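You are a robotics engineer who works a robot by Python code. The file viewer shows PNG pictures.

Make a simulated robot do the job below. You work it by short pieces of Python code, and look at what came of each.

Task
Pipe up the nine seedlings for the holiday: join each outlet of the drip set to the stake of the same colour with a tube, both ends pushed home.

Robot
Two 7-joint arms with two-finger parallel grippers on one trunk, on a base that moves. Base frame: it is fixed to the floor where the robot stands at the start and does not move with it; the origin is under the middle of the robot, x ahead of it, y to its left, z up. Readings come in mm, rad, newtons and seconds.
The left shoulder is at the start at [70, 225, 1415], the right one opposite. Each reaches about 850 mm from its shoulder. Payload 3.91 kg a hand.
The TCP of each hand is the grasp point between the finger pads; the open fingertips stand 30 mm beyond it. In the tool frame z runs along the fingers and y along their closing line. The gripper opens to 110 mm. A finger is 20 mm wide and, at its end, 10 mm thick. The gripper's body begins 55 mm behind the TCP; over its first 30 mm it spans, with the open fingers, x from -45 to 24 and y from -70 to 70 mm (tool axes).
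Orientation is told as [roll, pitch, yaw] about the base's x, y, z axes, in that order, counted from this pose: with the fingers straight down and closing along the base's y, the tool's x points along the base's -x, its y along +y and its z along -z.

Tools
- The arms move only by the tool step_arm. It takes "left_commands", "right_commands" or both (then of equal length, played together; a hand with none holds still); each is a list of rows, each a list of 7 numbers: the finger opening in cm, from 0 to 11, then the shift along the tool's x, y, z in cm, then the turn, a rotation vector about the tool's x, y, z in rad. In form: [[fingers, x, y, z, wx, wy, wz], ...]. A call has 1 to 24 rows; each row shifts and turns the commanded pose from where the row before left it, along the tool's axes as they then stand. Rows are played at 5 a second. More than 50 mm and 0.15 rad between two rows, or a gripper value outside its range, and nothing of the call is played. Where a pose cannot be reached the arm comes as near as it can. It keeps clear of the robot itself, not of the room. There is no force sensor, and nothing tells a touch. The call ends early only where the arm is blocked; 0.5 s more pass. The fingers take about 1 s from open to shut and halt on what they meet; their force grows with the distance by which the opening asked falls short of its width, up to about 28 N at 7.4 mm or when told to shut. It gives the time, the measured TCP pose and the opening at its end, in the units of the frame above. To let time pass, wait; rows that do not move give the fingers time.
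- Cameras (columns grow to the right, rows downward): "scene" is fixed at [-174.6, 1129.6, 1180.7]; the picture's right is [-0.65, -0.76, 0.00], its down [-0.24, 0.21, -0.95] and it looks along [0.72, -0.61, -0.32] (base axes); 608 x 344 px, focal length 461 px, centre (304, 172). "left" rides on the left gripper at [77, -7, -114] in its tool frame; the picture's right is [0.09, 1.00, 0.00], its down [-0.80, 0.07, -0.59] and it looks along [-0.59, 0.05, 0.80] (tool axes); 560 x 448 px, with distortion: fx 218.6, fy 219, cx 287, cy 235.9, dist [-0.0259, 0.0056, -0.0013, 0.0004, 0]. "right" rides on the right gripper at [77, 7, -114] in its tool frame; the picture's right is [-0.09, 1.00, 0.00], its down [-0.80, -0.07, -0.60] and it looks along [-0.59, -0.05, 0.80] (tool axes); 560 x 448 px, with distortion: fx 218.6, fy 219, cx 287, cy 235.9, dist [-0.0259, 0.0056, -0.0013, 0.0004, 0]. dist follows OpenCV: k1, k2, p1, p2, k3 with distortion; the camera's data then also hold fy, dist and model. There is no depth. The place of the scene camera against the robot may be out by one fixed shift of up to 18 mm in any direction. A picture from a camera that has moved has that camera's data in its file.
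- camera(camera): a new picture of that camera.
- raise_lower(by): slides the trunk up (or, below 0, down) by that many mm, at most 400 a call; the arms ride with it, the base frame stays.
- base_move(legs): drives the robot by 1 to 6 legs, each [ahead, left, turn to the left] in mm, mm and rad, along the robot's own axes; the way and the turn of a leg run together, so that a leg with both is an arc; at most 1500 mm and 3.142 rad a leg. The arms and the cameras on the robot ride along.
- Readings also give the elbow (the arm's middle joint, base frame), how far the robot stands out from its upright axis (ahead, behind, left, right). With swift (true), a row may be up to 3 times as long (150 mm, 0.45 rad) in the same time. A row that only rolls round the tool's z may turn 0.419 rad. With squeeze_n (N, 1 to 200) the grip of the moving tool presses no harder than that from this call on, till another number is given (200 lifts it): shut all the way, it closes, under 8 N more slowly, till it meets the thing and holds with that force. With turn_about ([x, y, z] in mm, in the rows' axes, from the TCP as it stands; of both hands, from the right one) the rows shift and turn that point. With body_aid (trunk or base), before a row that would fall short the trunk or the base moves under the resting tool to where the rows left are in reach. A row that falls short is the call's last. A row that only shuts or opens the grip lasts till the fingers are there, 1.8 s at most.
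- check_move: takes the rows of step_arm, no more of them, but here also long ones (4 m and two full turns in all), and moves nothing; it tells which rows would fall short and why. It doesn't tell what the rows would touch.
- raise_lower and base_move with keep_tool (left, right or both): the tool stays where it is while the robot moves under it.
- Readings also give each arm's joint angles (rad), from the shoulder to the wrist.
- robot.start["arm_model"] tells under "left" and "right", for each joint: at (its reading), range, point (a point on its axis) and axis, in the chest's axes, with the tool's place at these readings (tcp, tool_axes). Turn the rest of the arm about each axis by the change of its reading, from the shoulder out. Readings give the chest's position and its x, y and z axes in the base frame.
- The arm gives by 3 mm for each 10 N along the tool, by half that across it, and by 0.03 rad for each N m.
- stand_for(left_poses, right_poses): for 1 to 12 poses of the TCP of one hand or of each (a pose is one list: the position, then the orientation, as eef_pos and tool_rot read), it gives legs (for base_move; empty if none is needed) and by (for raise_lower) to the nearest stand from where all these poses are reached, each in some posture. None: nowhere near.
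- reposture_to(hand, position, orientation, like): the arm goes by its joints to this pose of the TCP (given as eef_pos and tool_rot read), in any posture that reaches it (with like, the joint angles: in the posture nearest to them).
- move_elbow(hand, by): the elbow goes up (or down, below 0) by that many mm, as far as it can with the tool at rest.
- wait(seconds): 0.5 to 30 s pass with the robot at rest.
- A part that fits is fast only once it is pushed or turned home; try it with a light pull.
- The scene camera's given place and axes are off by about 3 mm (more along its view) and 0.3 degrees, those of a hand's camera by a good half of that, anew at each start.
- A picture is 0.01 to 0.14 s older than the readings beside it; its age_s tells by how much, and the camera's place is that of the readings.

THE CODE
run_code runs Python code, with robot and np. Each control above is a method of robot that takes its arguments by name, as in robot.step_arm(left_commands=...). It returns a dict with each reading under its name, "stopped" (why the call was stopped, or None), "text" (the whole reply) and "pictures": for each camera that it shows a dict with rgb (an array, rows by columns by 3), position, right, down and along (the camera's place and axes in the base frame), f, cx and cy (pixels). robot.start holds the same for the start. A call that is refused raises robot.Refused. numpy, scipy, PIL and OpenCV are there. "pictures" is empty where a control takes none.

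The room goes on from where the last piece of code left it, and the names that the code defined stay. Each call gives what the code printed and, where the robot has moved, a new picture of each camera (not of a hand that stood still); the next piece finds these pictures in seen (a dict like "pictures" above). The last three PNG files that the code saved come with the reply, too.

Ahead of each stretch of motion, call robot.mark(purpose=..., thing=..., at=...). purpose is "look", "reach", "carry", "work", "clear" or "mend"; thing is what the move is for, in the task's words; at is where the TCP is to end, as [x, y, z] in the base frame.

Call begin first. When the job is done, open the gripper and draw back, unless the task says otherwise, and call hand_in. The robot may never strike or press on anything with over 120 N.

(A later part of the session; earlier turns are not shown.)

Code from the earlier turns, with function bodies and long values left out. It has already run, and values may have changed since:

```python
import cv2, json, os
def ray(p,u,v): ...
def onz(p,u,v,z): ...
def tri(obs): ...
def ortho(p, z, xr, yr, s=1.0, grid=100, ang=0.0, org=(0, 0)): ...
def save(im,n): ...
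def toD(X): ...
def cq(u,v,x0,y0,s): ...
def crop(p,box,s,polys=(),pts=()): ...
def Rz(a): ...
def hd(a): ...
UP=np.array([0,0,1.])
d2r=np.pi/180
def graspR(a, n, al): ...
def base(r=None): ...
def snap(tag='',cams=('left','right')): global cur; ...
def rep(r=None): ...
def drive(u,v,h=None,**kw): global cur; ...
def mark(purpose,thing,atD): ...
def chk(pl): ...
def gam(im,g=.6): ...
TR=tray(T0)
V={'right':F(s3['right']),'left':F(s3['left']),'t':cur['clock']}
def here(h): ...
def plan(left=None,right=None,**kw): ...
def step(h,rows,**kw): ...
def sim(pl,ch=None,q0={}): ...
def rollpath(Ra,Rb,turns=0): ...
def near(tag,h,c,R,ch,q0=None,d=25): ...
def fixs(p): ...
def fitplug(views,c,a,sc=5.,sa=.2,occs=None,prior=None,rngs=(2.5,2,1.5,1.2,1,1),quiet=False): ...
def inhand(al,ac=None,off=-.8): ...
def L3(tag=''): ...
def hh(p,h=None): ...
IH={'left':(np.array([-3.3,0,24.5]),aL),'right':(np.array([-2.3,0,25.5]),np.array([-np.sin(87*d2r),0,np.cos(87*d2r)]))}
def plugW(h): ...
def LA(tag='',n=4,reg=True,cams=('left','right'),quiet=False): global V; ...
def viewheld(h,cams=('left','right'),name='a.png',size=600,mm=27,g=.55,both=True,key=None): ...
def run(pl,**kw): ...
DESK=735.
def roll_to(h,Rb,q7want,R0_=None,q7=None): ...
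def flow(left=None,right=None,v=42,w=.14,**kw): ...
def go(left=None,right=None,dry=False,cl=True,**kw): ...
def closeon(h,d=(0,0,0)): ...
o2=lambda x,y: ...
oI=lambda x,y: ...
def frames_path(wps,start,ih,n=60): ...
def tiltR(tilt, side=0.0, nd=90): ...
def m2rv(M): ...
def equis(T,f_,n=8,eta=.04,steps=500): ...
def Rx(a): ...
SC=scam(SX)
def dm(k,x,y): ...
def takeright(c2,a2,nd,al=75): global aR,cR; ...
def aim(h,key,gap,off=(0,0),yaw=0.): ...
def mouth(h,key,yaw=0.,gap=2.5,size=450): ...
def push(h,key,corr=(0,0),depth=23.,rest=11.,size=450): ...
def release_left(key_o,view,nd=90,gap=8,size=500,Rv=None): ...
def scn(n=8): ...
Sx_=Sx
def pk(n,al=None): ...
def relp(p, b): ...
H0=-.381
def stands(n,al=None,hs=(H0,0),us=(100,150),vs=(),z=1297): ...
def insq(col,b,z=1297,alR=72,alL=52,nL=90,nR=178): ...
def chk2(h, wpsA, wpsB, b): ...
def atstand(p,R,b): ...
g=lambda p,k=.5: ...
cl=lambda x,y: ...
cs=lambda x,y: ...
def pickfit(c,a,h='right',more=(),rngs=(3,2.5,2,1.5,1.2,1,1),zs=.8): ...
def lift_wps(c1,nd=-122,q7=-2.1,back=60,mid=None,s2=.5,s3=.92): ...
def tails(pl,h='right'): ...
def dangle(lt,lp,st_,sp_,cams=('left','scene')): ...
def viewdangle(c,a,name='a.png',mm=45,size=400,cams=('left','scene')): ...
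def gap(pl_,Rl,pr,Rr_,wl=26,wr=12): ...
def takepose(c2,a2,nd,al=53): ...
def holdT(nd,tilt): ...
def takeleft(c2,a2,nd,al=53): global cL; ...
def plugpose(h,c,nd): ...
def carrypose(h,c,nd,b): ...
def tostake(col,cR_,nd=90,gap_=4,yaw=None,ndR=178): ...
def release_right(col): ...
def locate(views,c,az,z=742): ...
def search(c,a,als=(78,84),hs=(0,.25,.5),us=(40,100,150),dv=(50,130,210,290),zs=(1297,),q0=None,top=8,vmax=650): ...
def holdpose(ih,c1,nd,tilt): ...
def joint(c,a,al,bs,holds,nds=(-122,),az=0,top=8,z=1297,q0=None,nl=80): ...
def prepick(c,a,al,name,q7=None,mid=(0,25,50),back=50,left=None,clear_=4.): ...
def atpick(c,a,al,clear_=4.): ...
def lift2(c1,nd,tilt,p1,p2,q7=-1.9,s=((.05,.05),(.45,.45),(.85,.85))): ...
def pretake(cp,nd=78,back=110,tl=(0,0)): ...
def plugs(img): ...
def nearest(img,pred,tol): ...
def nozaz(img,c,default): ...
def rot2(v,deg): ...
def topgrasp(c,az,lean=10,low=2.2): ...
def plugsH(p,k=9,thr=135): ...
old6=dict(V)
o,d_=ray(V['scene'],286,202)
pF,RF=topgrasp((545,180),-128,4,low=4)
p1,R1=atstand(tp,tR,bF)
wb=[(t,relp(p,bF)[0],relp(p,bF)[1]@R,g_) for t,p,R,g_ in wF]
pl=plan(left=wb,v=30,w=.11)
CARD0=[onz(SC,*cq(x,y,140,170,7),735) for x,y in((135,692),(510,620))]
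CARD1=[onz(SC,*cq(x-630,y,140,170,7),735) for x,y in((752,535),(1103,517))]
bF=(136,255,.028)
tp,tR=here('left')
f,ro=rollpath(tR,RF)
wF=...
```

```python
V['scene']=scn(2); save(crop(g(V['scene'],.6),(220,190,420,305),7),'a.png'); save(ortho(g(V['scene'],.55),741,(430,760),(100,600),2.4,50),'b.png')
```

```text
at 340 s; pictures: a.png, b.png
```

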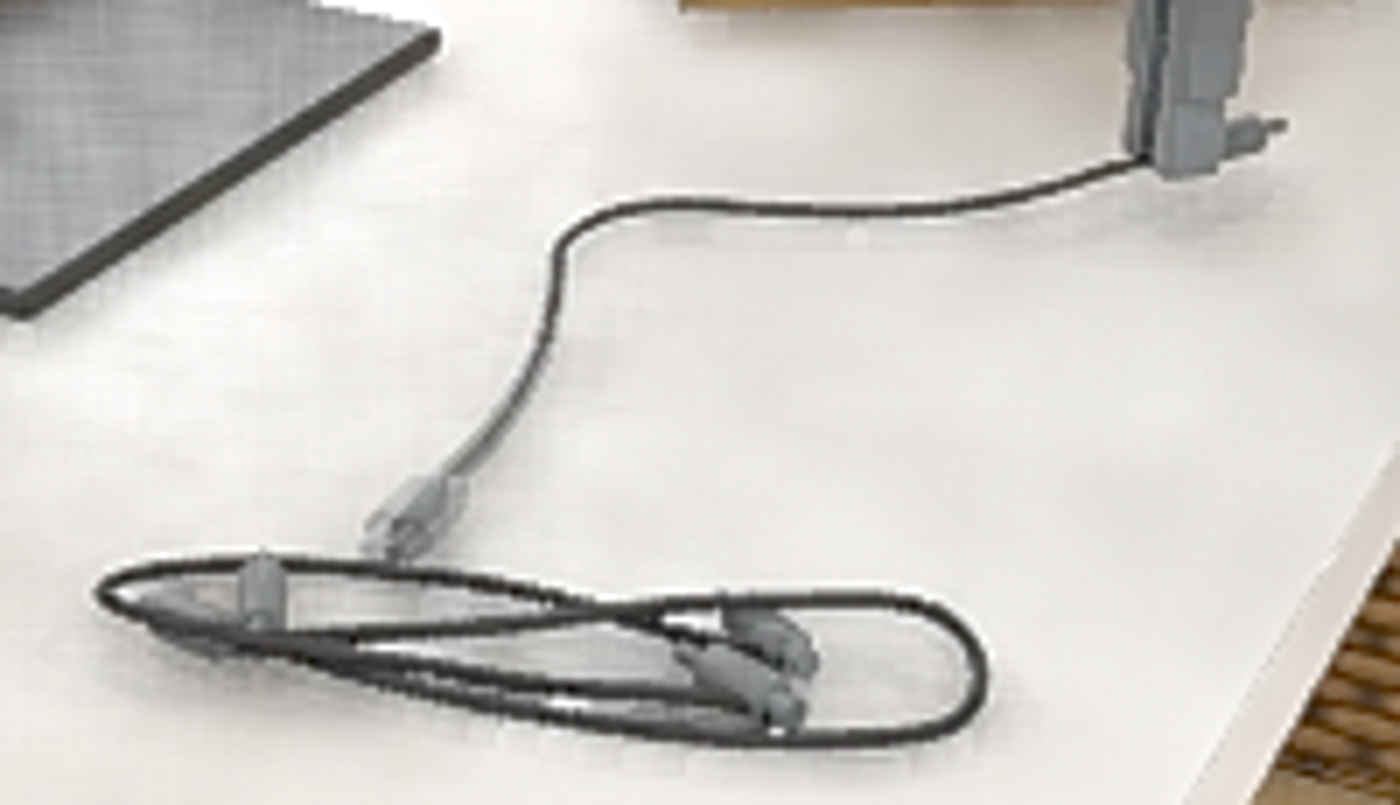

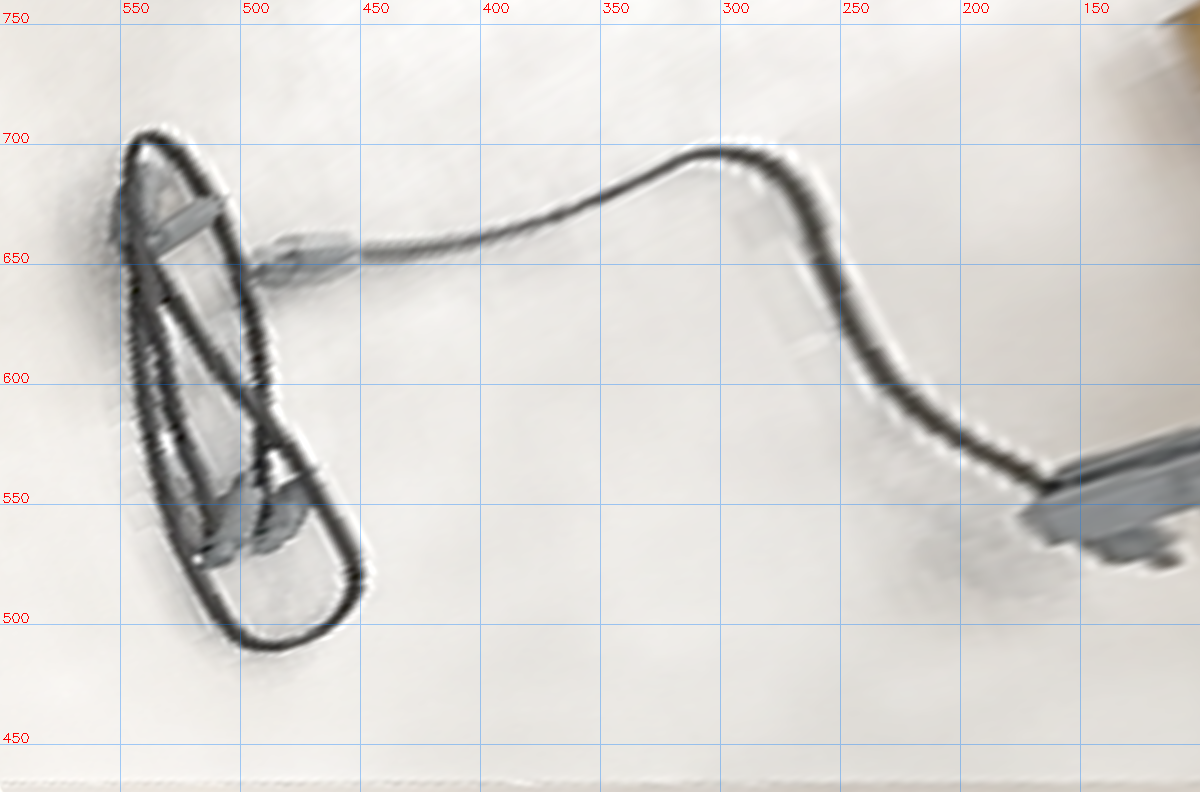

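```python
tp,tR=here('left'); RL=graspR(-UP,hd(90*d2r),45*d2r); f,ro=roll_to('left',RL,-2.0); print(ro)
pLh=np.array([600,470,1190.]); mark('mend','creeping tube, lifted again',pLh)
wL=[(.3,np.array([585,240,930.]),f(.2,.15),0),(.62,np.array([630,330,1120.]),f(.7,.55),0),(1,pLh,RL,0)]
ph,Rh=holdpose(IH['right'],(620,200,1075),-118,15); wR=[(.55,None,None,0),(1,ph,Rh,0)]
pl,sw=flow(wL,wR,v=36,w=.13); gs=[int(gap(a,b,c,d,12,12).split()[0]) for a,b,c,d in zip(*pl[1]['left'],*pl[1]['right'])]; print(gs)
if min(gs)>60: go(wL,wR,v=36,w=.13)
L3('mend8'); rep()
```

```text
2.4569598721502595
[238, 241, 248, 264, 285, 298, 310, 321, 330, 341, 355, 372, 391, 405, 404, 394, 377, 358, 337, 317, 298, 279, 263, 252, 247]
left clearance {}
right clearance {}
rows 24 | every row is in reach
left [ 603.2  470.5 1188.7] z [-0.01 -0.71 -0.7 ] w 7.1 q [1.955, 1.183, -1.744, 1.799, -1.152, 0.801, -2.288] el [ 312.3  756.6 1340.4]
right [ 609.4  177.  1080.9] z [ 0.43  0.89 -0.12] w 11.7 q [1.141, 1.283, -1.745, 2.101, 0.209, 0.274, -1.759] el [ 313.1 -245.  1252.1]
base [135.297, 257.591, 0.028] chest z 1296.5 stopped None t 346.3
at 347 s; pictures: scene, right, left
```

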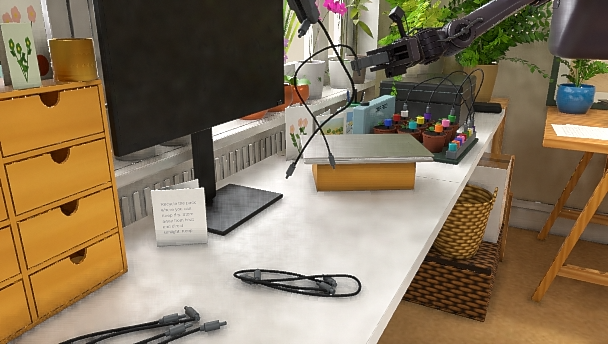

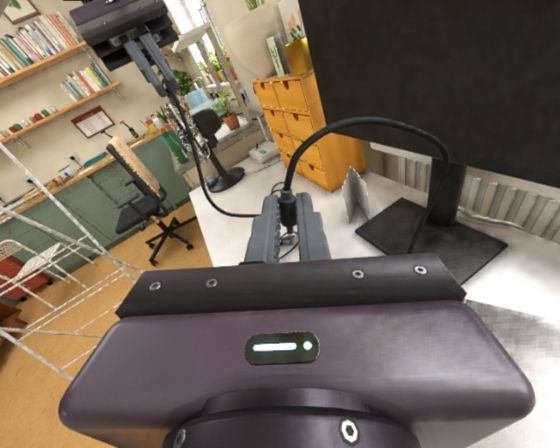

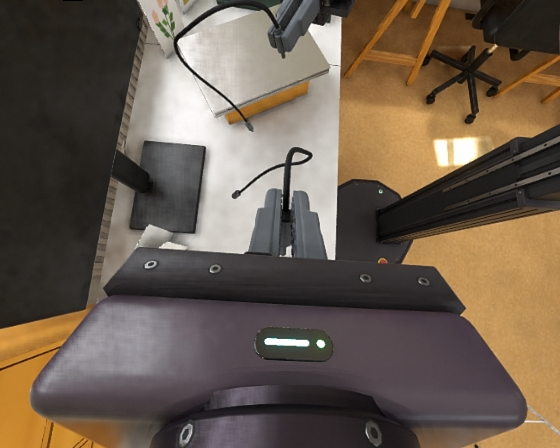

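```python
tp,tR=here('right'); ih=IH['right']; Rl_=graspR(hd(-122*d2r),UP,86*d2r); pl_=np.array([545,215,741.5])-Rl_@ih[0]; pl_[2]=DESK+2.5-min((Rl_@np.array([x,0,30]))[2] for x in(-9.6,9.6)); f,ro=rollpath(tR,Rl_); print(pl_,ro)
mark('mend','held tube, laid aside',pl_)
wR=[(.3,np.array([595,185,985.]),f(.3),0),(.6,np.array([565,200,885.]),f(.8),0),(.88,pl_+[0,0,32],Rl_,0),(1,pl_,Rl_,0)]
if go(None,wR,v=24,w=.1):
    a1=snap('mv',('scene',))['scene']; cur=robot.wait(seconds=1.5); L3('layC')
    save(np.hstack([crop(g(fixs(x),.6),(260,170,420,290),5) for x in(a1,V['scene'])]),'a.png')
```

```text
[547.6 219.1 768.1] -0.15143514876293634
right clearance {}
rows 20 | every row is in reach
at 356 s; pictures: scene, right, a.png
```

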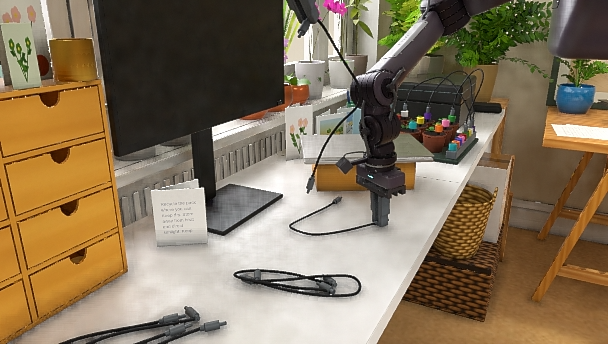

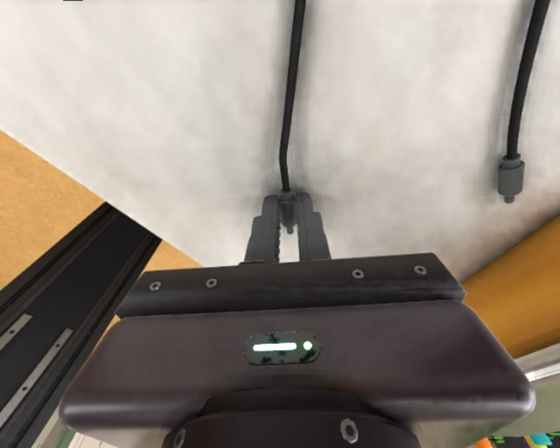

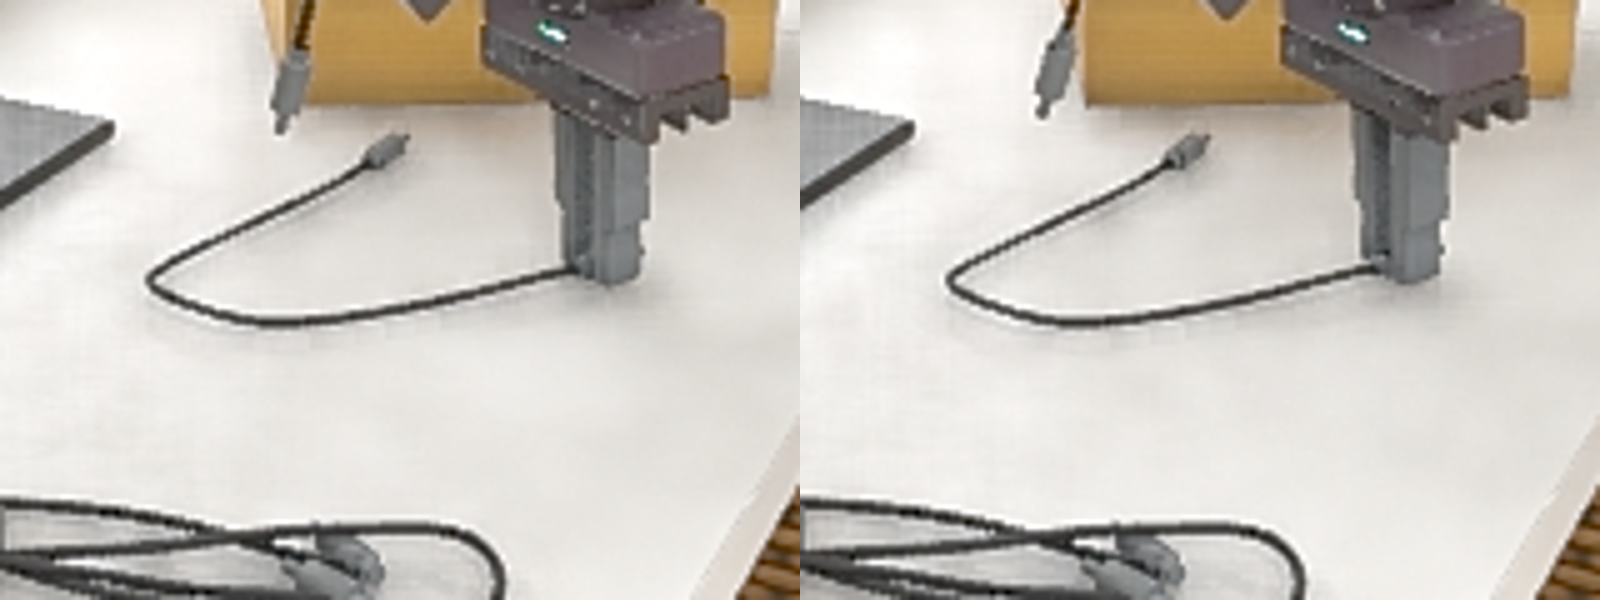

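```python
step('right',[[2.6,0,0,0,0,0,0]])
ims=[]
for i in range(6):
    s=snap('mv',('scene','left')); ims.append(np.vstack([cv2.resize(s['scene']['rgb'][0:240,260:400],None,fx=2,fy=2,interpolation=cv2.INTER_CUBIC),cv2.resize(s['left']['rgb'][120:260,200:340],None,fx=2,fy=2,interpolation=cv2.INTER_CUBIC)]))
save(gam(np.hstack(ims),.75),'a.png')
```

```text
at 356 s; pictures: scene, right, a.png
```

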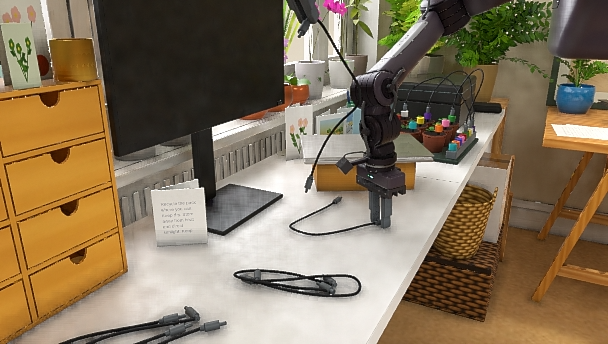

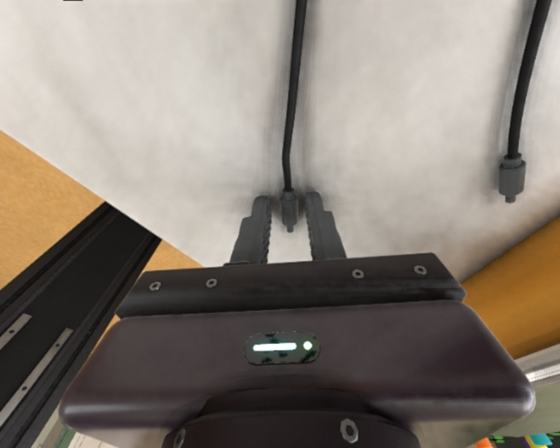

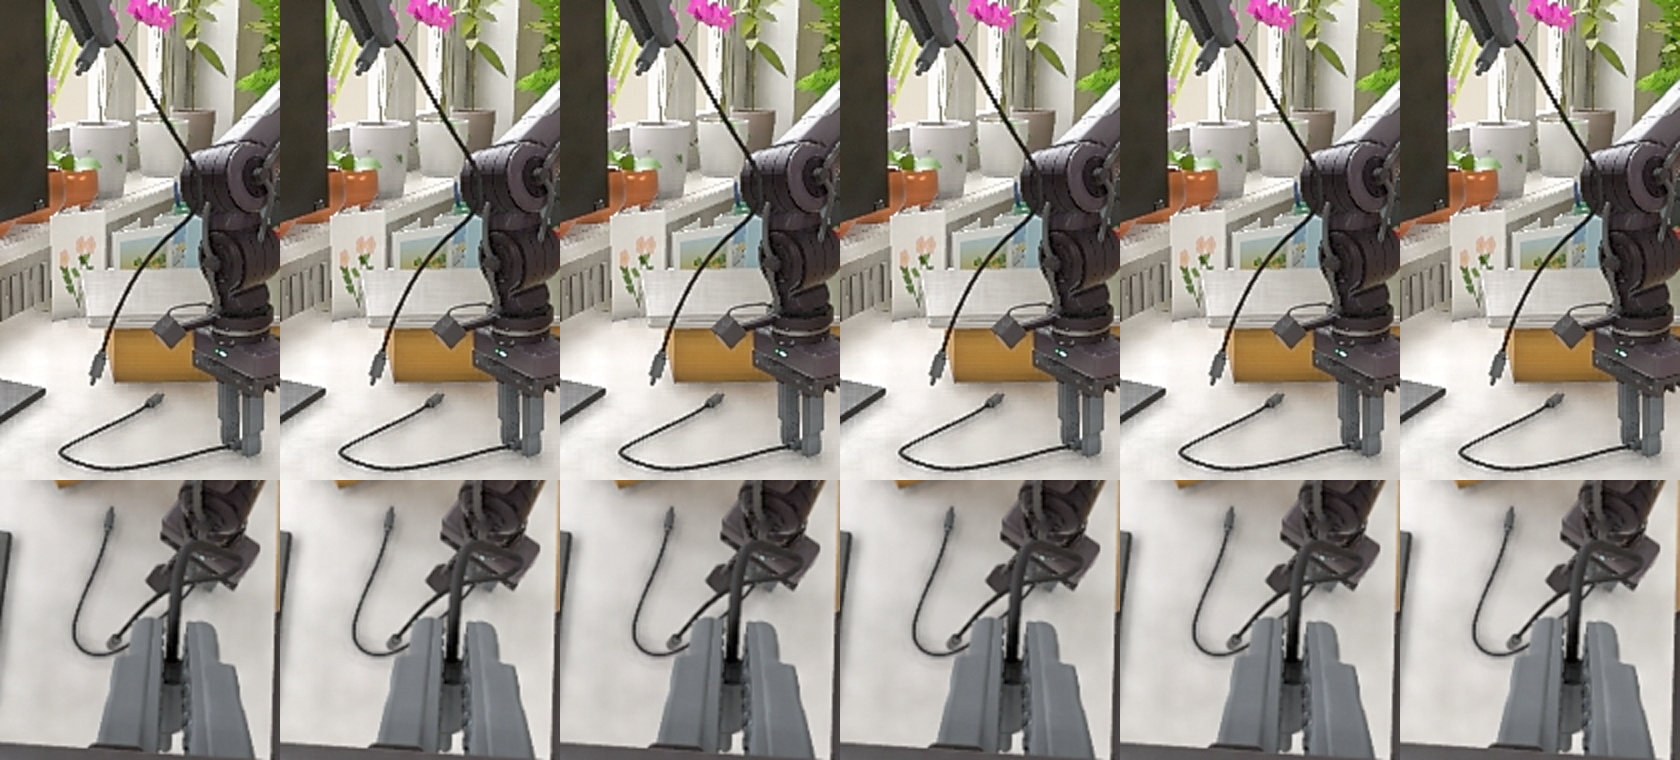

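```python
L3('hangF'); c2,a2=dangle((259,197),(255,204),(311,175),(306,193)); viewdangle(c2,a2)
print('apex',tri([(V['left'],319,162),(V['scene'],357,95)]))
ch=(toD(cur['chest position']),Rz(base()[2]))
def takeposeR(c2,a2,nd,al=78):
    cR,aR=inhand(al*d2r,ac=4,off=-4.5); Rg=graspR(a2,hd(nd*d2r),al*d2r); return c2-Rg@cR,Rg,cR
for nd in (-120,-135,-150):
    g2,Rg,cR=takeposeR(c2,a2,nd); print(nd,g2,Rg[:,2]); near('','right',g2,Rg,ch,np.array([.9,.9,-1.5,1.9,.2,0,-2]),d=0)
```

```text
ends [645.8 354.3 877.1] [655.6 358.5 839. ] [0.8, 0.8] [0.2, 0.2]
plug [650.7 357.1 861.1] [ 0.284  0.061 -0.957] sd [0.2, 0.34, 0.35] [0.017, 0.019] bias [-0.0, -0.13] n [68, 99] rms 0.39
apex (array([ 556.1,  351. , 1040.6]), [2.8, 2.8])
-120 [637.9 336.6 865. ] [ 0.5  0.9 -0. ]
               e0.000 m0.57 [ 0.63  0.42 -1.64  1.21  0.54  0.37 -2.44] [ 381.  -67. 1069.]
-135 [633.2 340.2 863.9] [0.7 0.7 0. ]
               e0.000 m0.50 [ 0.47  0.34 -1.54  1.21  0.71  0.23 -2.5 ] [ 347.  -46. 1040.]
-150 [629.5 345.  863.1] [0.9 0.5 0.1]
               e0.000 m0.48 [ 0.37  0.19 -1.51  1.12  0.94  0.11 -2.52] [ 322.   -2. 1019.]
at 356 s; pictures: a.png
```

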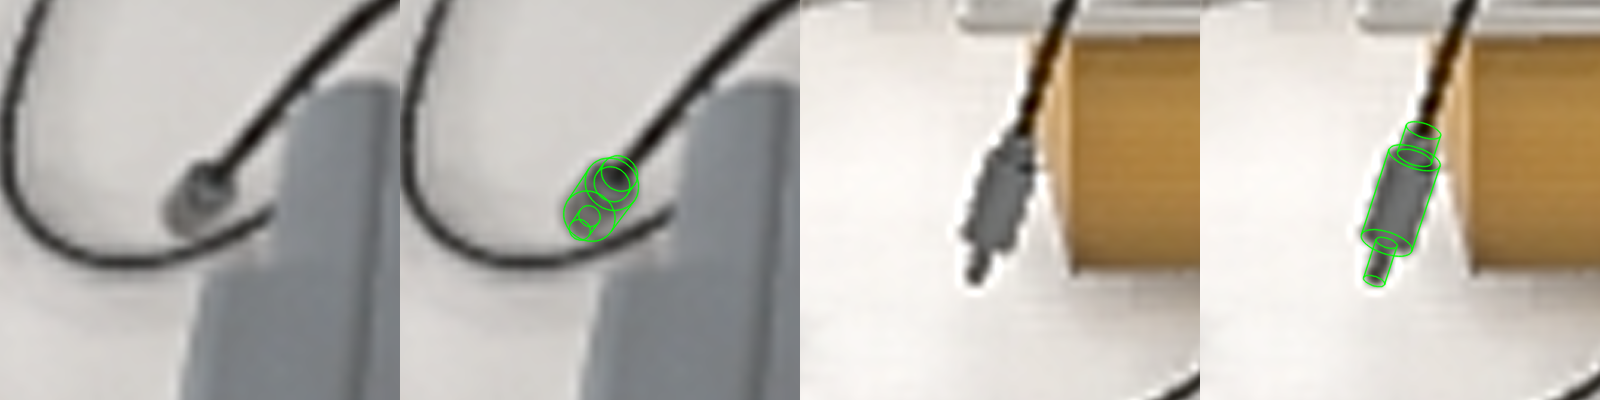

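```python
g2,Rg,cR=takeposeR(c2,a2,-120); tp,tR=here('right'); f,ro=rollpath(tR,Rg); pre=g2-Rg[:,2]*50; mark('mend','hanging plug of the creeping tube',g2)
oldL=V['left']
if go(None,[(.2,tp+[0,0,35],tR,2.6),(.62,np.array([575,240,860.]),f(.65),3.2),(1,pre,Rg,3.4)],v=26,w=.13):
    L3('preF'); p=V['right']; c,a=fitplug([p,V['left'],V['scene']],c2,a2,sc=6,sa=.1,rngs=(5,4,3,2.5,2,1.5,1.2,1,1)); viewdangle(c,a,cams=('right','left'))
```

```text
right clearance {'books': '61@16'}
rows 17 | every row is in reach
plug [652.3 359.2 862.7] [ 0.315  0.074 -0.946] sd [0.13, 0.19, 0.15] [0.009, 0.006] bias [-0.17, 0.17, -0.06] n [92, 59, 98] rms 0.61
at 360 s; pictures: scene, right, a.png
```

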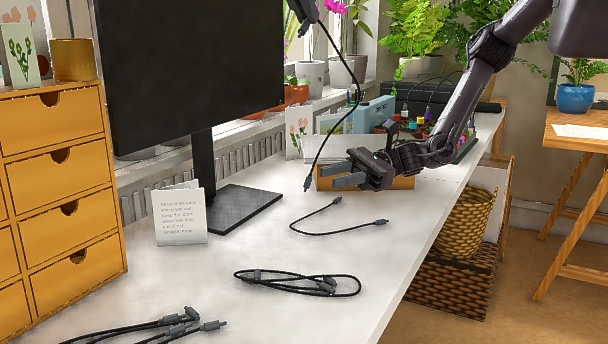

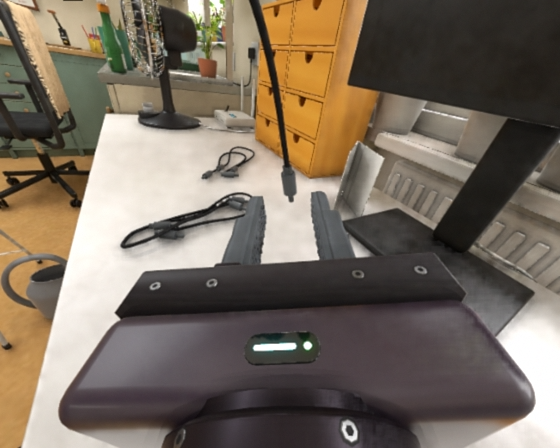

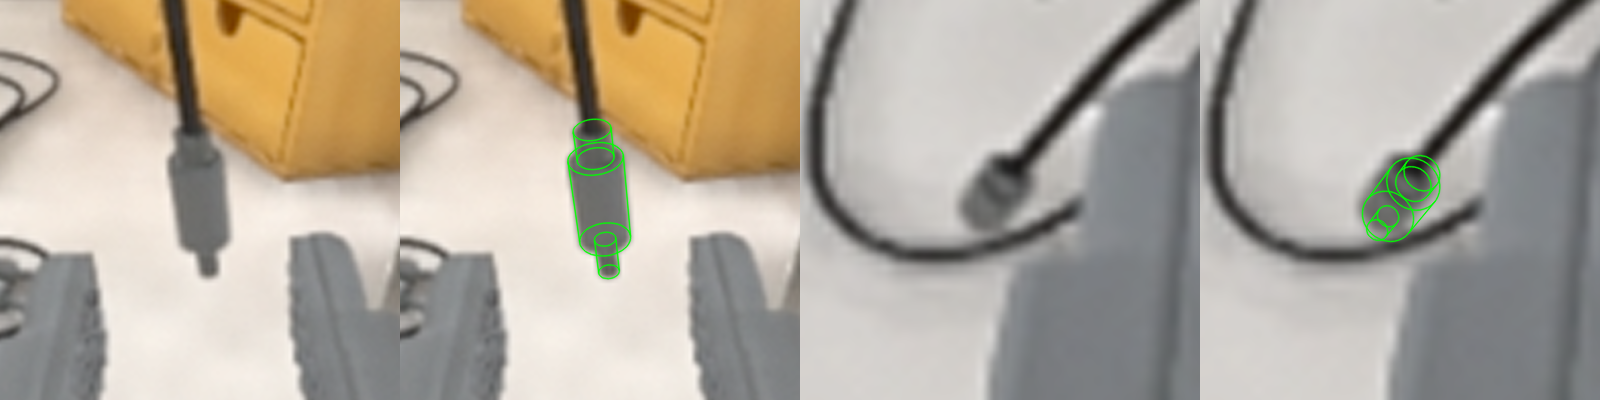

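```python
c2,a2=c,a; g2,Rg,cR=takeposeR(c2,a2,-120); old=V['right']
run(plan(right=[(1,g2,Rg,2.6)],v=16)); L3('atF'); p=V['right']
c,a=fitplug([p,old],c2,a2,sc=2,sa=.06,occs=[dict(hand=(p['tp'],p['tR'],p['w']),hulls=hh(p)),()],rngs=(3,2.5,2,1.5,1.2,1,1)); viewdangle(c,a,mm=30,cams=('right','scene'))
IH['right']=(p['tR'].T@(c-p['tp']),p['tR'].T@a); print('in tool',IH['right'][0],np.round(IH['right'][1],3).tolist(),'want',cR,'move',p['tR']@(IH['right'][0]-cR))
```

```text
plug [652.9 359.7 862.3] [ 0.318  0.074 -0.945] sd [0.52, 0.77, 0.47] [0.009, 0.004] bias [-0.04, -0.15] n [90, 88] rms 0.78
in tool [-2.1 -1.  25.2] [-0.977, 0.009, 0.213] want [-3.7  0.  24.1] move [-0.7  1.6  1.3]
at 362 s; pictures: scene, right, a.png
```

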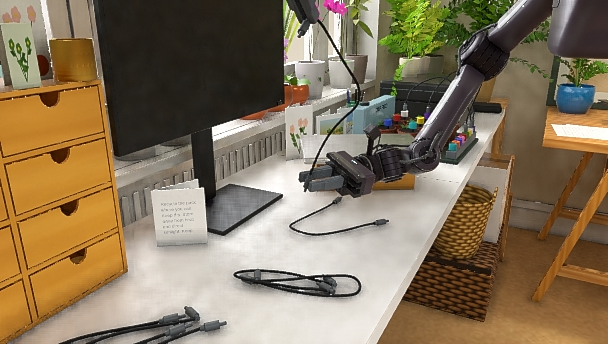

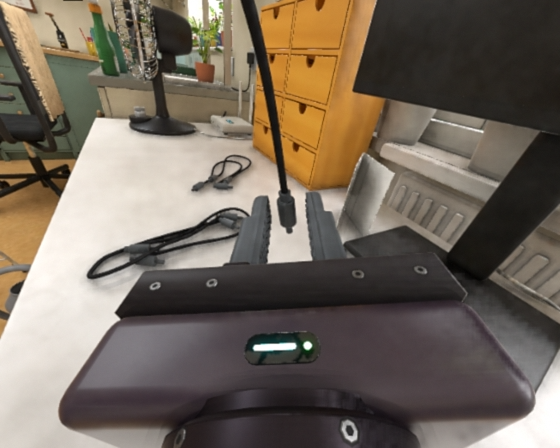

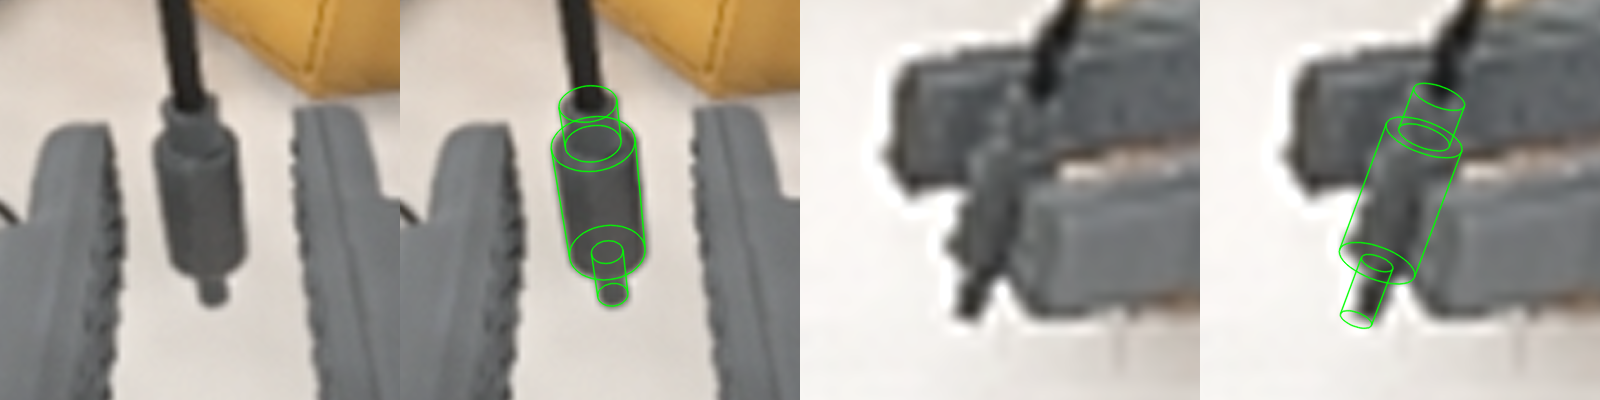

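```python
closeon('right',(-.7,1.6,1.5)); IH['right']=(cR,IH['right'][1]*[1,0,1]); L3('gripF')
ph,Rh=holdpose(IH['right'],(575,200,1075),-118,15); tpL,tRL=here('left'); tp,tR=here('right')
pl_=np.array([655,265,892.]); Rl_=graspR(-UP,hd(82*d2r),55*d2r)
wR=[(.45,np.array([585,235,975.]),None,0),(.9,ph,Rh,0),(1,None,None,0)]; wL=[(.55,np.array([660,420,1000.]),Rl_,0),(1,pl_,Rl_,0)]
pl,sw=flow(wL,wR,v=26,w=.1); gs=[int(gap(a,b,c,d,12,12).split()[0]) for a,b,c,d in zip(*pl[1]['left'],*pl[1]['right'])]; print(gs)
mark('mend','creeping tube, new grip for the left hand',pl_)
if min(gs)>55 and go(wL,wR,v=26,w=.1): L3('swapF'); rep()
```

```text
width 11.7
[284, 280, 267, 238, 212, 190, 173, 158, 151, 153, 158, 166, 175, 182, 183, 164, 144, 131, 125]
left clearance {}
right clearance {}
rows 18 | every row is in reach
left [655.9 264.5 889.8] z [-0.11 -0.81 -0.57] w 7.1 q [1.218, 0.478, -1.798, 1.192, -0.524, 0.649, -2.447] el [ 452.6  613.5 1199.3]
right [ 564.1  179.2 1084.1] z [ 0.41  0.89 -0.2 ] w 11.7 q [1.286, 1.381, -1.902, 2.262, 0.143, 0.197, -1.792] el [ 289.1 -256.5 1266. ]
base [135.297, 257.591, 0.028] chest z 1296.2 stopped None t 367.9
at 369 s; pictures: scene, right, left
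```

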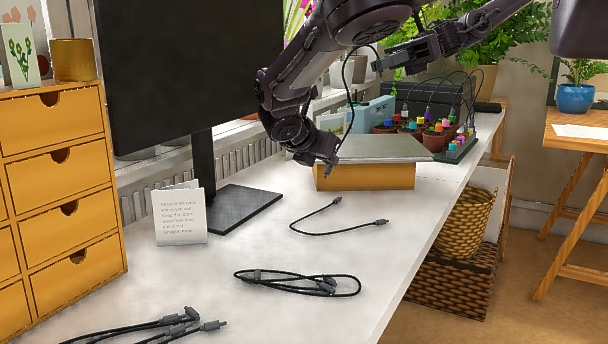

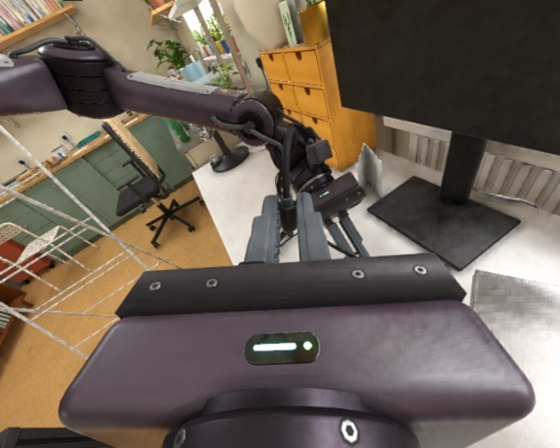

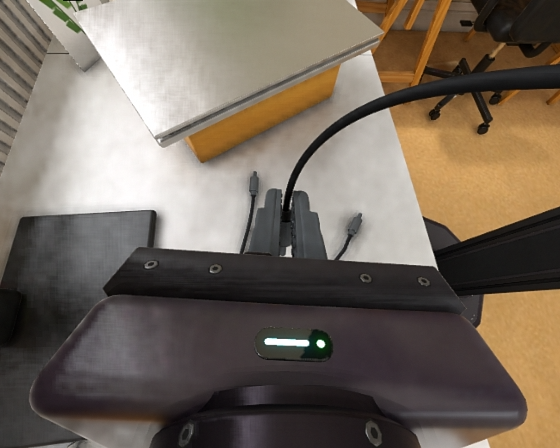

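```python
tp,tR=here('left'); step('left',[[4.0,0,0,0,0,0,0]])
go([(1,tp-tR[:,2]*70+[0,45,-10],tR,4.0)],None,v=24); cur=robot.wait(seconds=1.5); L3('hangF2')
```

```text
left clearance {}
rows 7 | every row is in reach
at 378 s; pictures: scene, left
```

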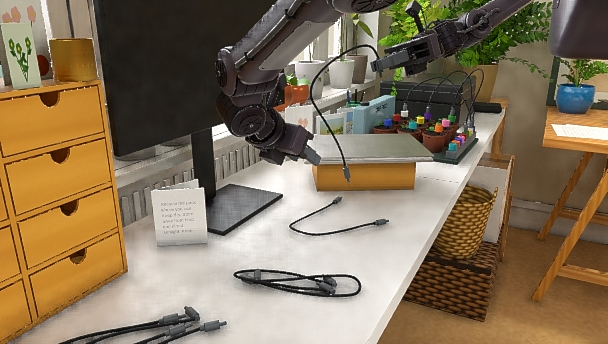

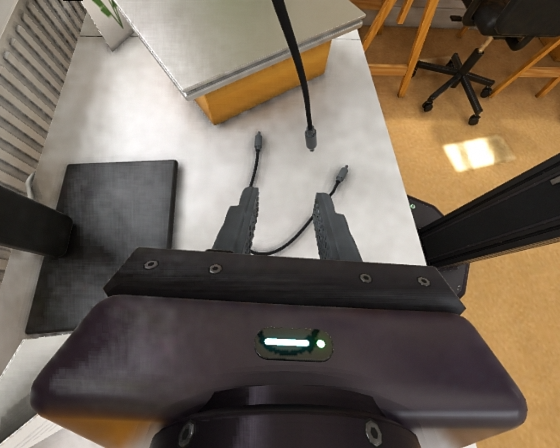

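```python
L3('hangF3'); c2,a2=dangle((310,127),(312,152),(345,165),(349,183)); viewdangle(c2,a2); print(c2-plugW('right')[0])
ch=(toD(cur['chest position']),Rz(base()[2]))
for nd in (70,85):
    g2,Rg,cL=takepose(c2,a2,nd); print(nd,gap(g2,Rg,*here('right')),g2,Rg[:,2],'cam',g2+Rg@[92,0,-138]); near('','left',g2,Rg,ch,d=0)
```

```text
ends [624.6 235.9 866.8] [614.7 235.3 826.6] [0.2, 0.2] [0.5, 0.5]
plug [621.2 236.5 850.9] [-0.228 -0.082 -0.97 ] sd [0.11, 0.33, 0.34] [0.011, 0.007] bias [-0.01, -0.09] n [83, 94] rms 0.36
[  48.9   35.8 -224.7]
70 142 L[109.0, 0.0, -121.0] R[-10.0, 16.0, 30.0] [630.4 253.5 865.5] [-0.4 -0.8 -0.5] cam [ 683.2  317.8 1009. ]
               e0.000 m0.55 [ 1.2   0.23 -2.    0.8  -0.54  1.12 -2.45] [ 472.  537. 1184.]
85 136 L[109.0, 0.0, -121.0] R[-10.0, 16.0, 30.0] [626.3 254.5 866.4] [-0.2 -0.8 -0.5] cam [ 665.6  321.7 1012.9]
               e0.000 m0.68 [ 1.12  0.44 -1.77  1.11 -0.56  0.75 -2.32] [ 447.  596. 1172.]
at 378 s; pictures: a.png
```

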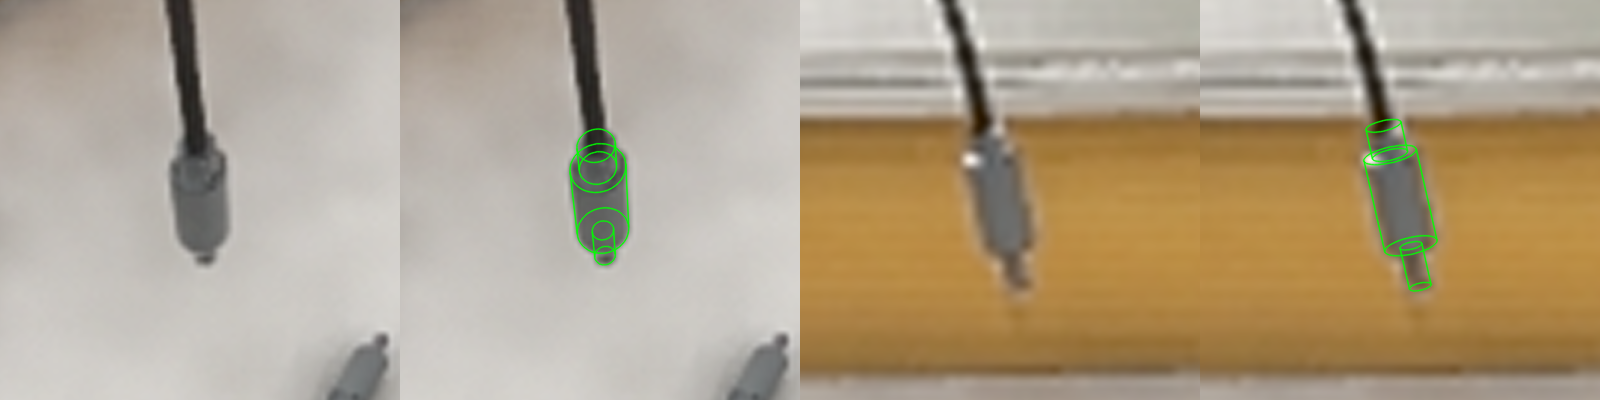

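```python
c3,a3=takeleft(c2,a2,86)
```

```text
left clearance {}
plug [620.8 234.9 849.3] [-0.239 -0.073 -0.968] sd [0.24, 0.65, 0.82] [0.01, 0.006] bias [-0.08, 0.04] n [17, 81] rms 0.45
in tool [-5.4  1.5 26.3] [-0.802, 0.012, 0.597] want [-4.1  0.  24. ] move [-2.  -1.2 -1.9]
at 381 s; pictures: scene, left, a.png
```

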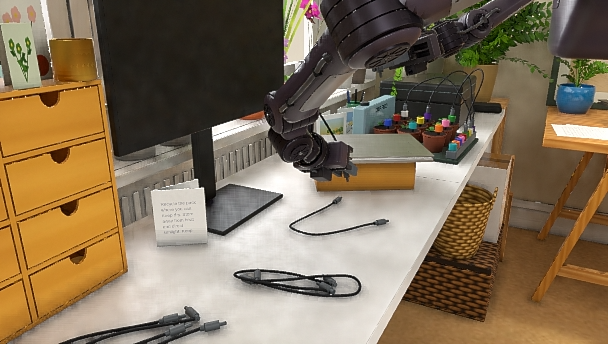

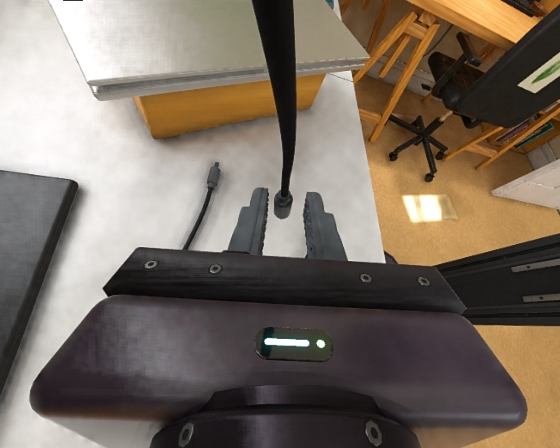

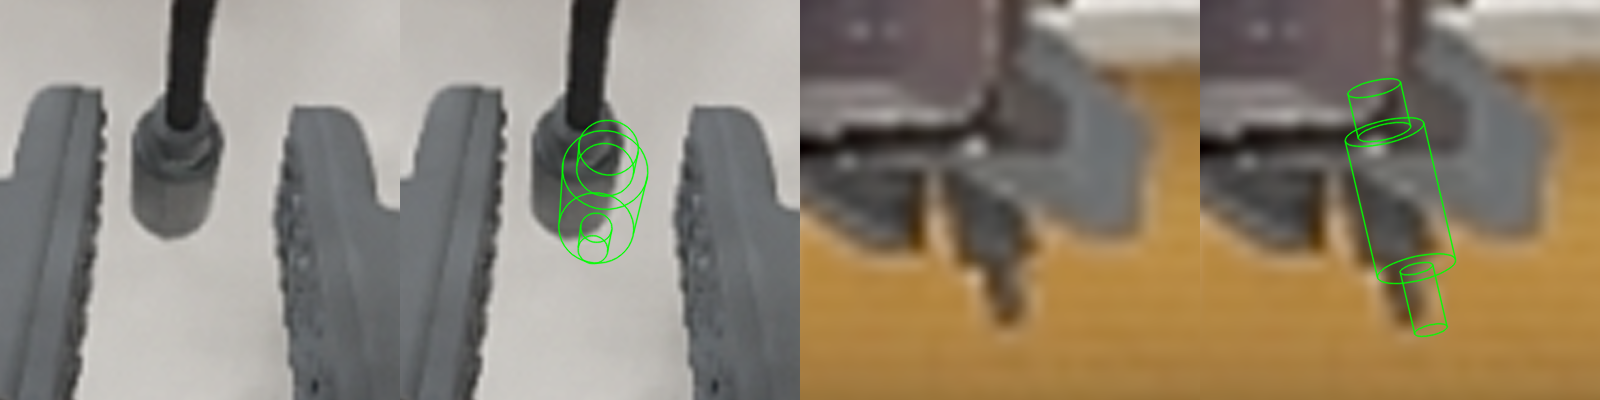

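```python
def refit(h,c,a,dx=0,dy=0,want=None,zfix=None,sc=1.5):
    p=V[h]; c=c+np.array(p['right'])*dx+np.array(p['down'])*dy
    c,a=fitplug([p],c,a,sc=sc,sa=.04,occs=[dict(hand=(p['tp'],p['tR'],p['w']),hulls=hh(p))],rngs=(2.5,2,1.5,1.2,1,1)); viewdangle(c,a,mm=30,cams=(h,'scene'))
    IH[h]=(p['tR'].T@(c-p['tp']),p['tR'].T@a); d=p['tR']@(IH[h][0]-want); print('in tool',IH[h][0],np.round(IH[h][1],3).tolist(),'want',want,'move',d); return c,a,d
L3('atg'); c3,a3,d=refit('left',c3,a3,-4,-3.4,cL)
```

```text
plug [625.6 232.3 851.9] [-0.221 -0.062 -0.973] sd [0.51, 1.01, 1.76] [0.011, 0.005] bias [0.1] n [76] rms 0.68
in tool [-1.1 -2.8 26.3] [-0.809, -0.005, 0.588] want [-4.1  0.  24. ] move [ 2.8 -3.7  0.7]
at 381 s; pictures: a.png
```

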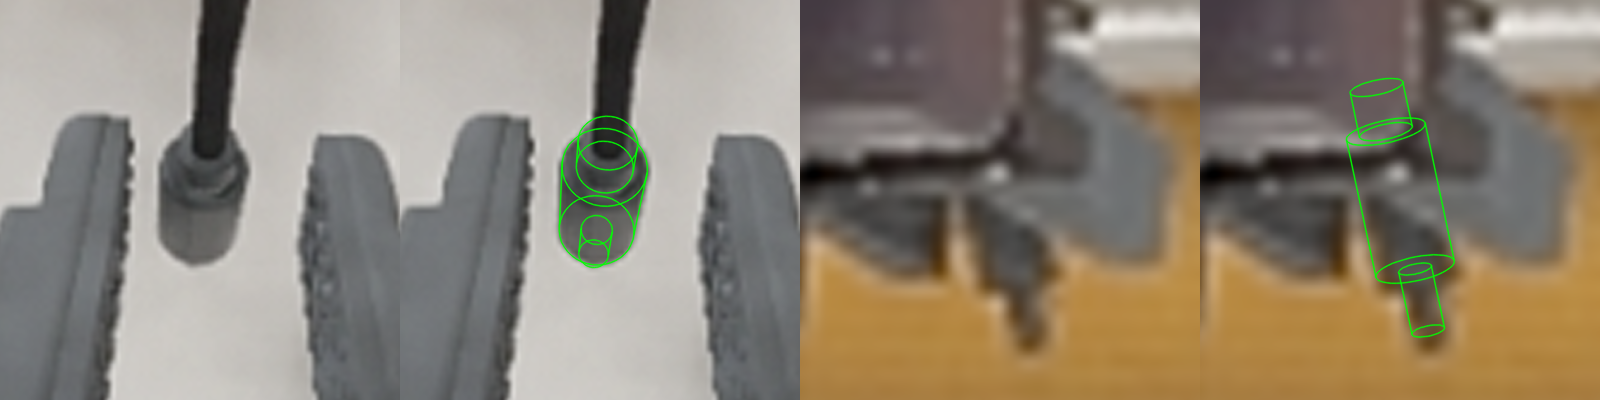

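```python
closeon('left',(2.2,-4.6,-1.2)); IH['left']=inhand(54*d2r,ac=3,off=-1.5); L3('gripL')
def carry(cl_,cr_,b,nL=90,nR=178,off=(-40,-15,-10),dry=False):
    pl_,Rl=carrypose('left',cl_,nL,b); pr,Rr_=carrypose('right',cr_,nR,b); tp,tR=here('right'); f,ro=rollpath(tR,Rr_)
    wL=[(1,pl_,Rl,0)]; wR=[(.55,(tp+pr)/2+off,f(.55),0),(1,pr,Rr_,0)]; pl,sw=flow(wL,wR,v=26,w=.09)
    gs=[int(gap(a,b,c,d,12,12).split()[0]) for a,b,c,d in zip(*pl[1]['left'],*pl[1]['right'])]; print(pl_,pr,gs)
    if min(gs)<50: return False
    return go(wL,wR,v=26,w=.09,dry=dry)
bY=(61,-335,H0); mark('carry','tube to the yellow stake and outlet',TR['s_yellow']+[0,20,40])
if cur['left_gripper_width']>10.5 and carry((625,-400,925),(455,-420,900),bY):
    LA('carryF',n=4,reg=False); viewheld('left',name='a.png',size=500); viewheld('right',name='b.png',size=500); rep()
```

```text
width 11.8
[671.8 438.  942.4] [509.4 328.  908.8] [134, 138, 147, 142, 137, 134, 133, 130, 130, 131, 134, 135, 134]
left clearance {}
right clearance {}
rows 12 | every row is in reach
left [672.  437.4 940.6] z [ 0.32 -0.75 -0.58] w 11.8 q [1.127, 1.052, -1.606, 1.602, -0.407, 0.382, -2.199] el [ 343.2  740.5 1223.3]
right [511.8 327.8 906.8] z [ 0.91  0.36 -0.22] w 11.7 q [0.384, 0.332, -1.819, 1.705, 1.314, -0.456, -2.798] el [ 317.2  -44.6 1028.7]
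base [135.297, 257.591, 0.028] chest z 1297.4 stopped None t 385.3
at 385 s; pictures: scene, right, left, a.png, b.png
```

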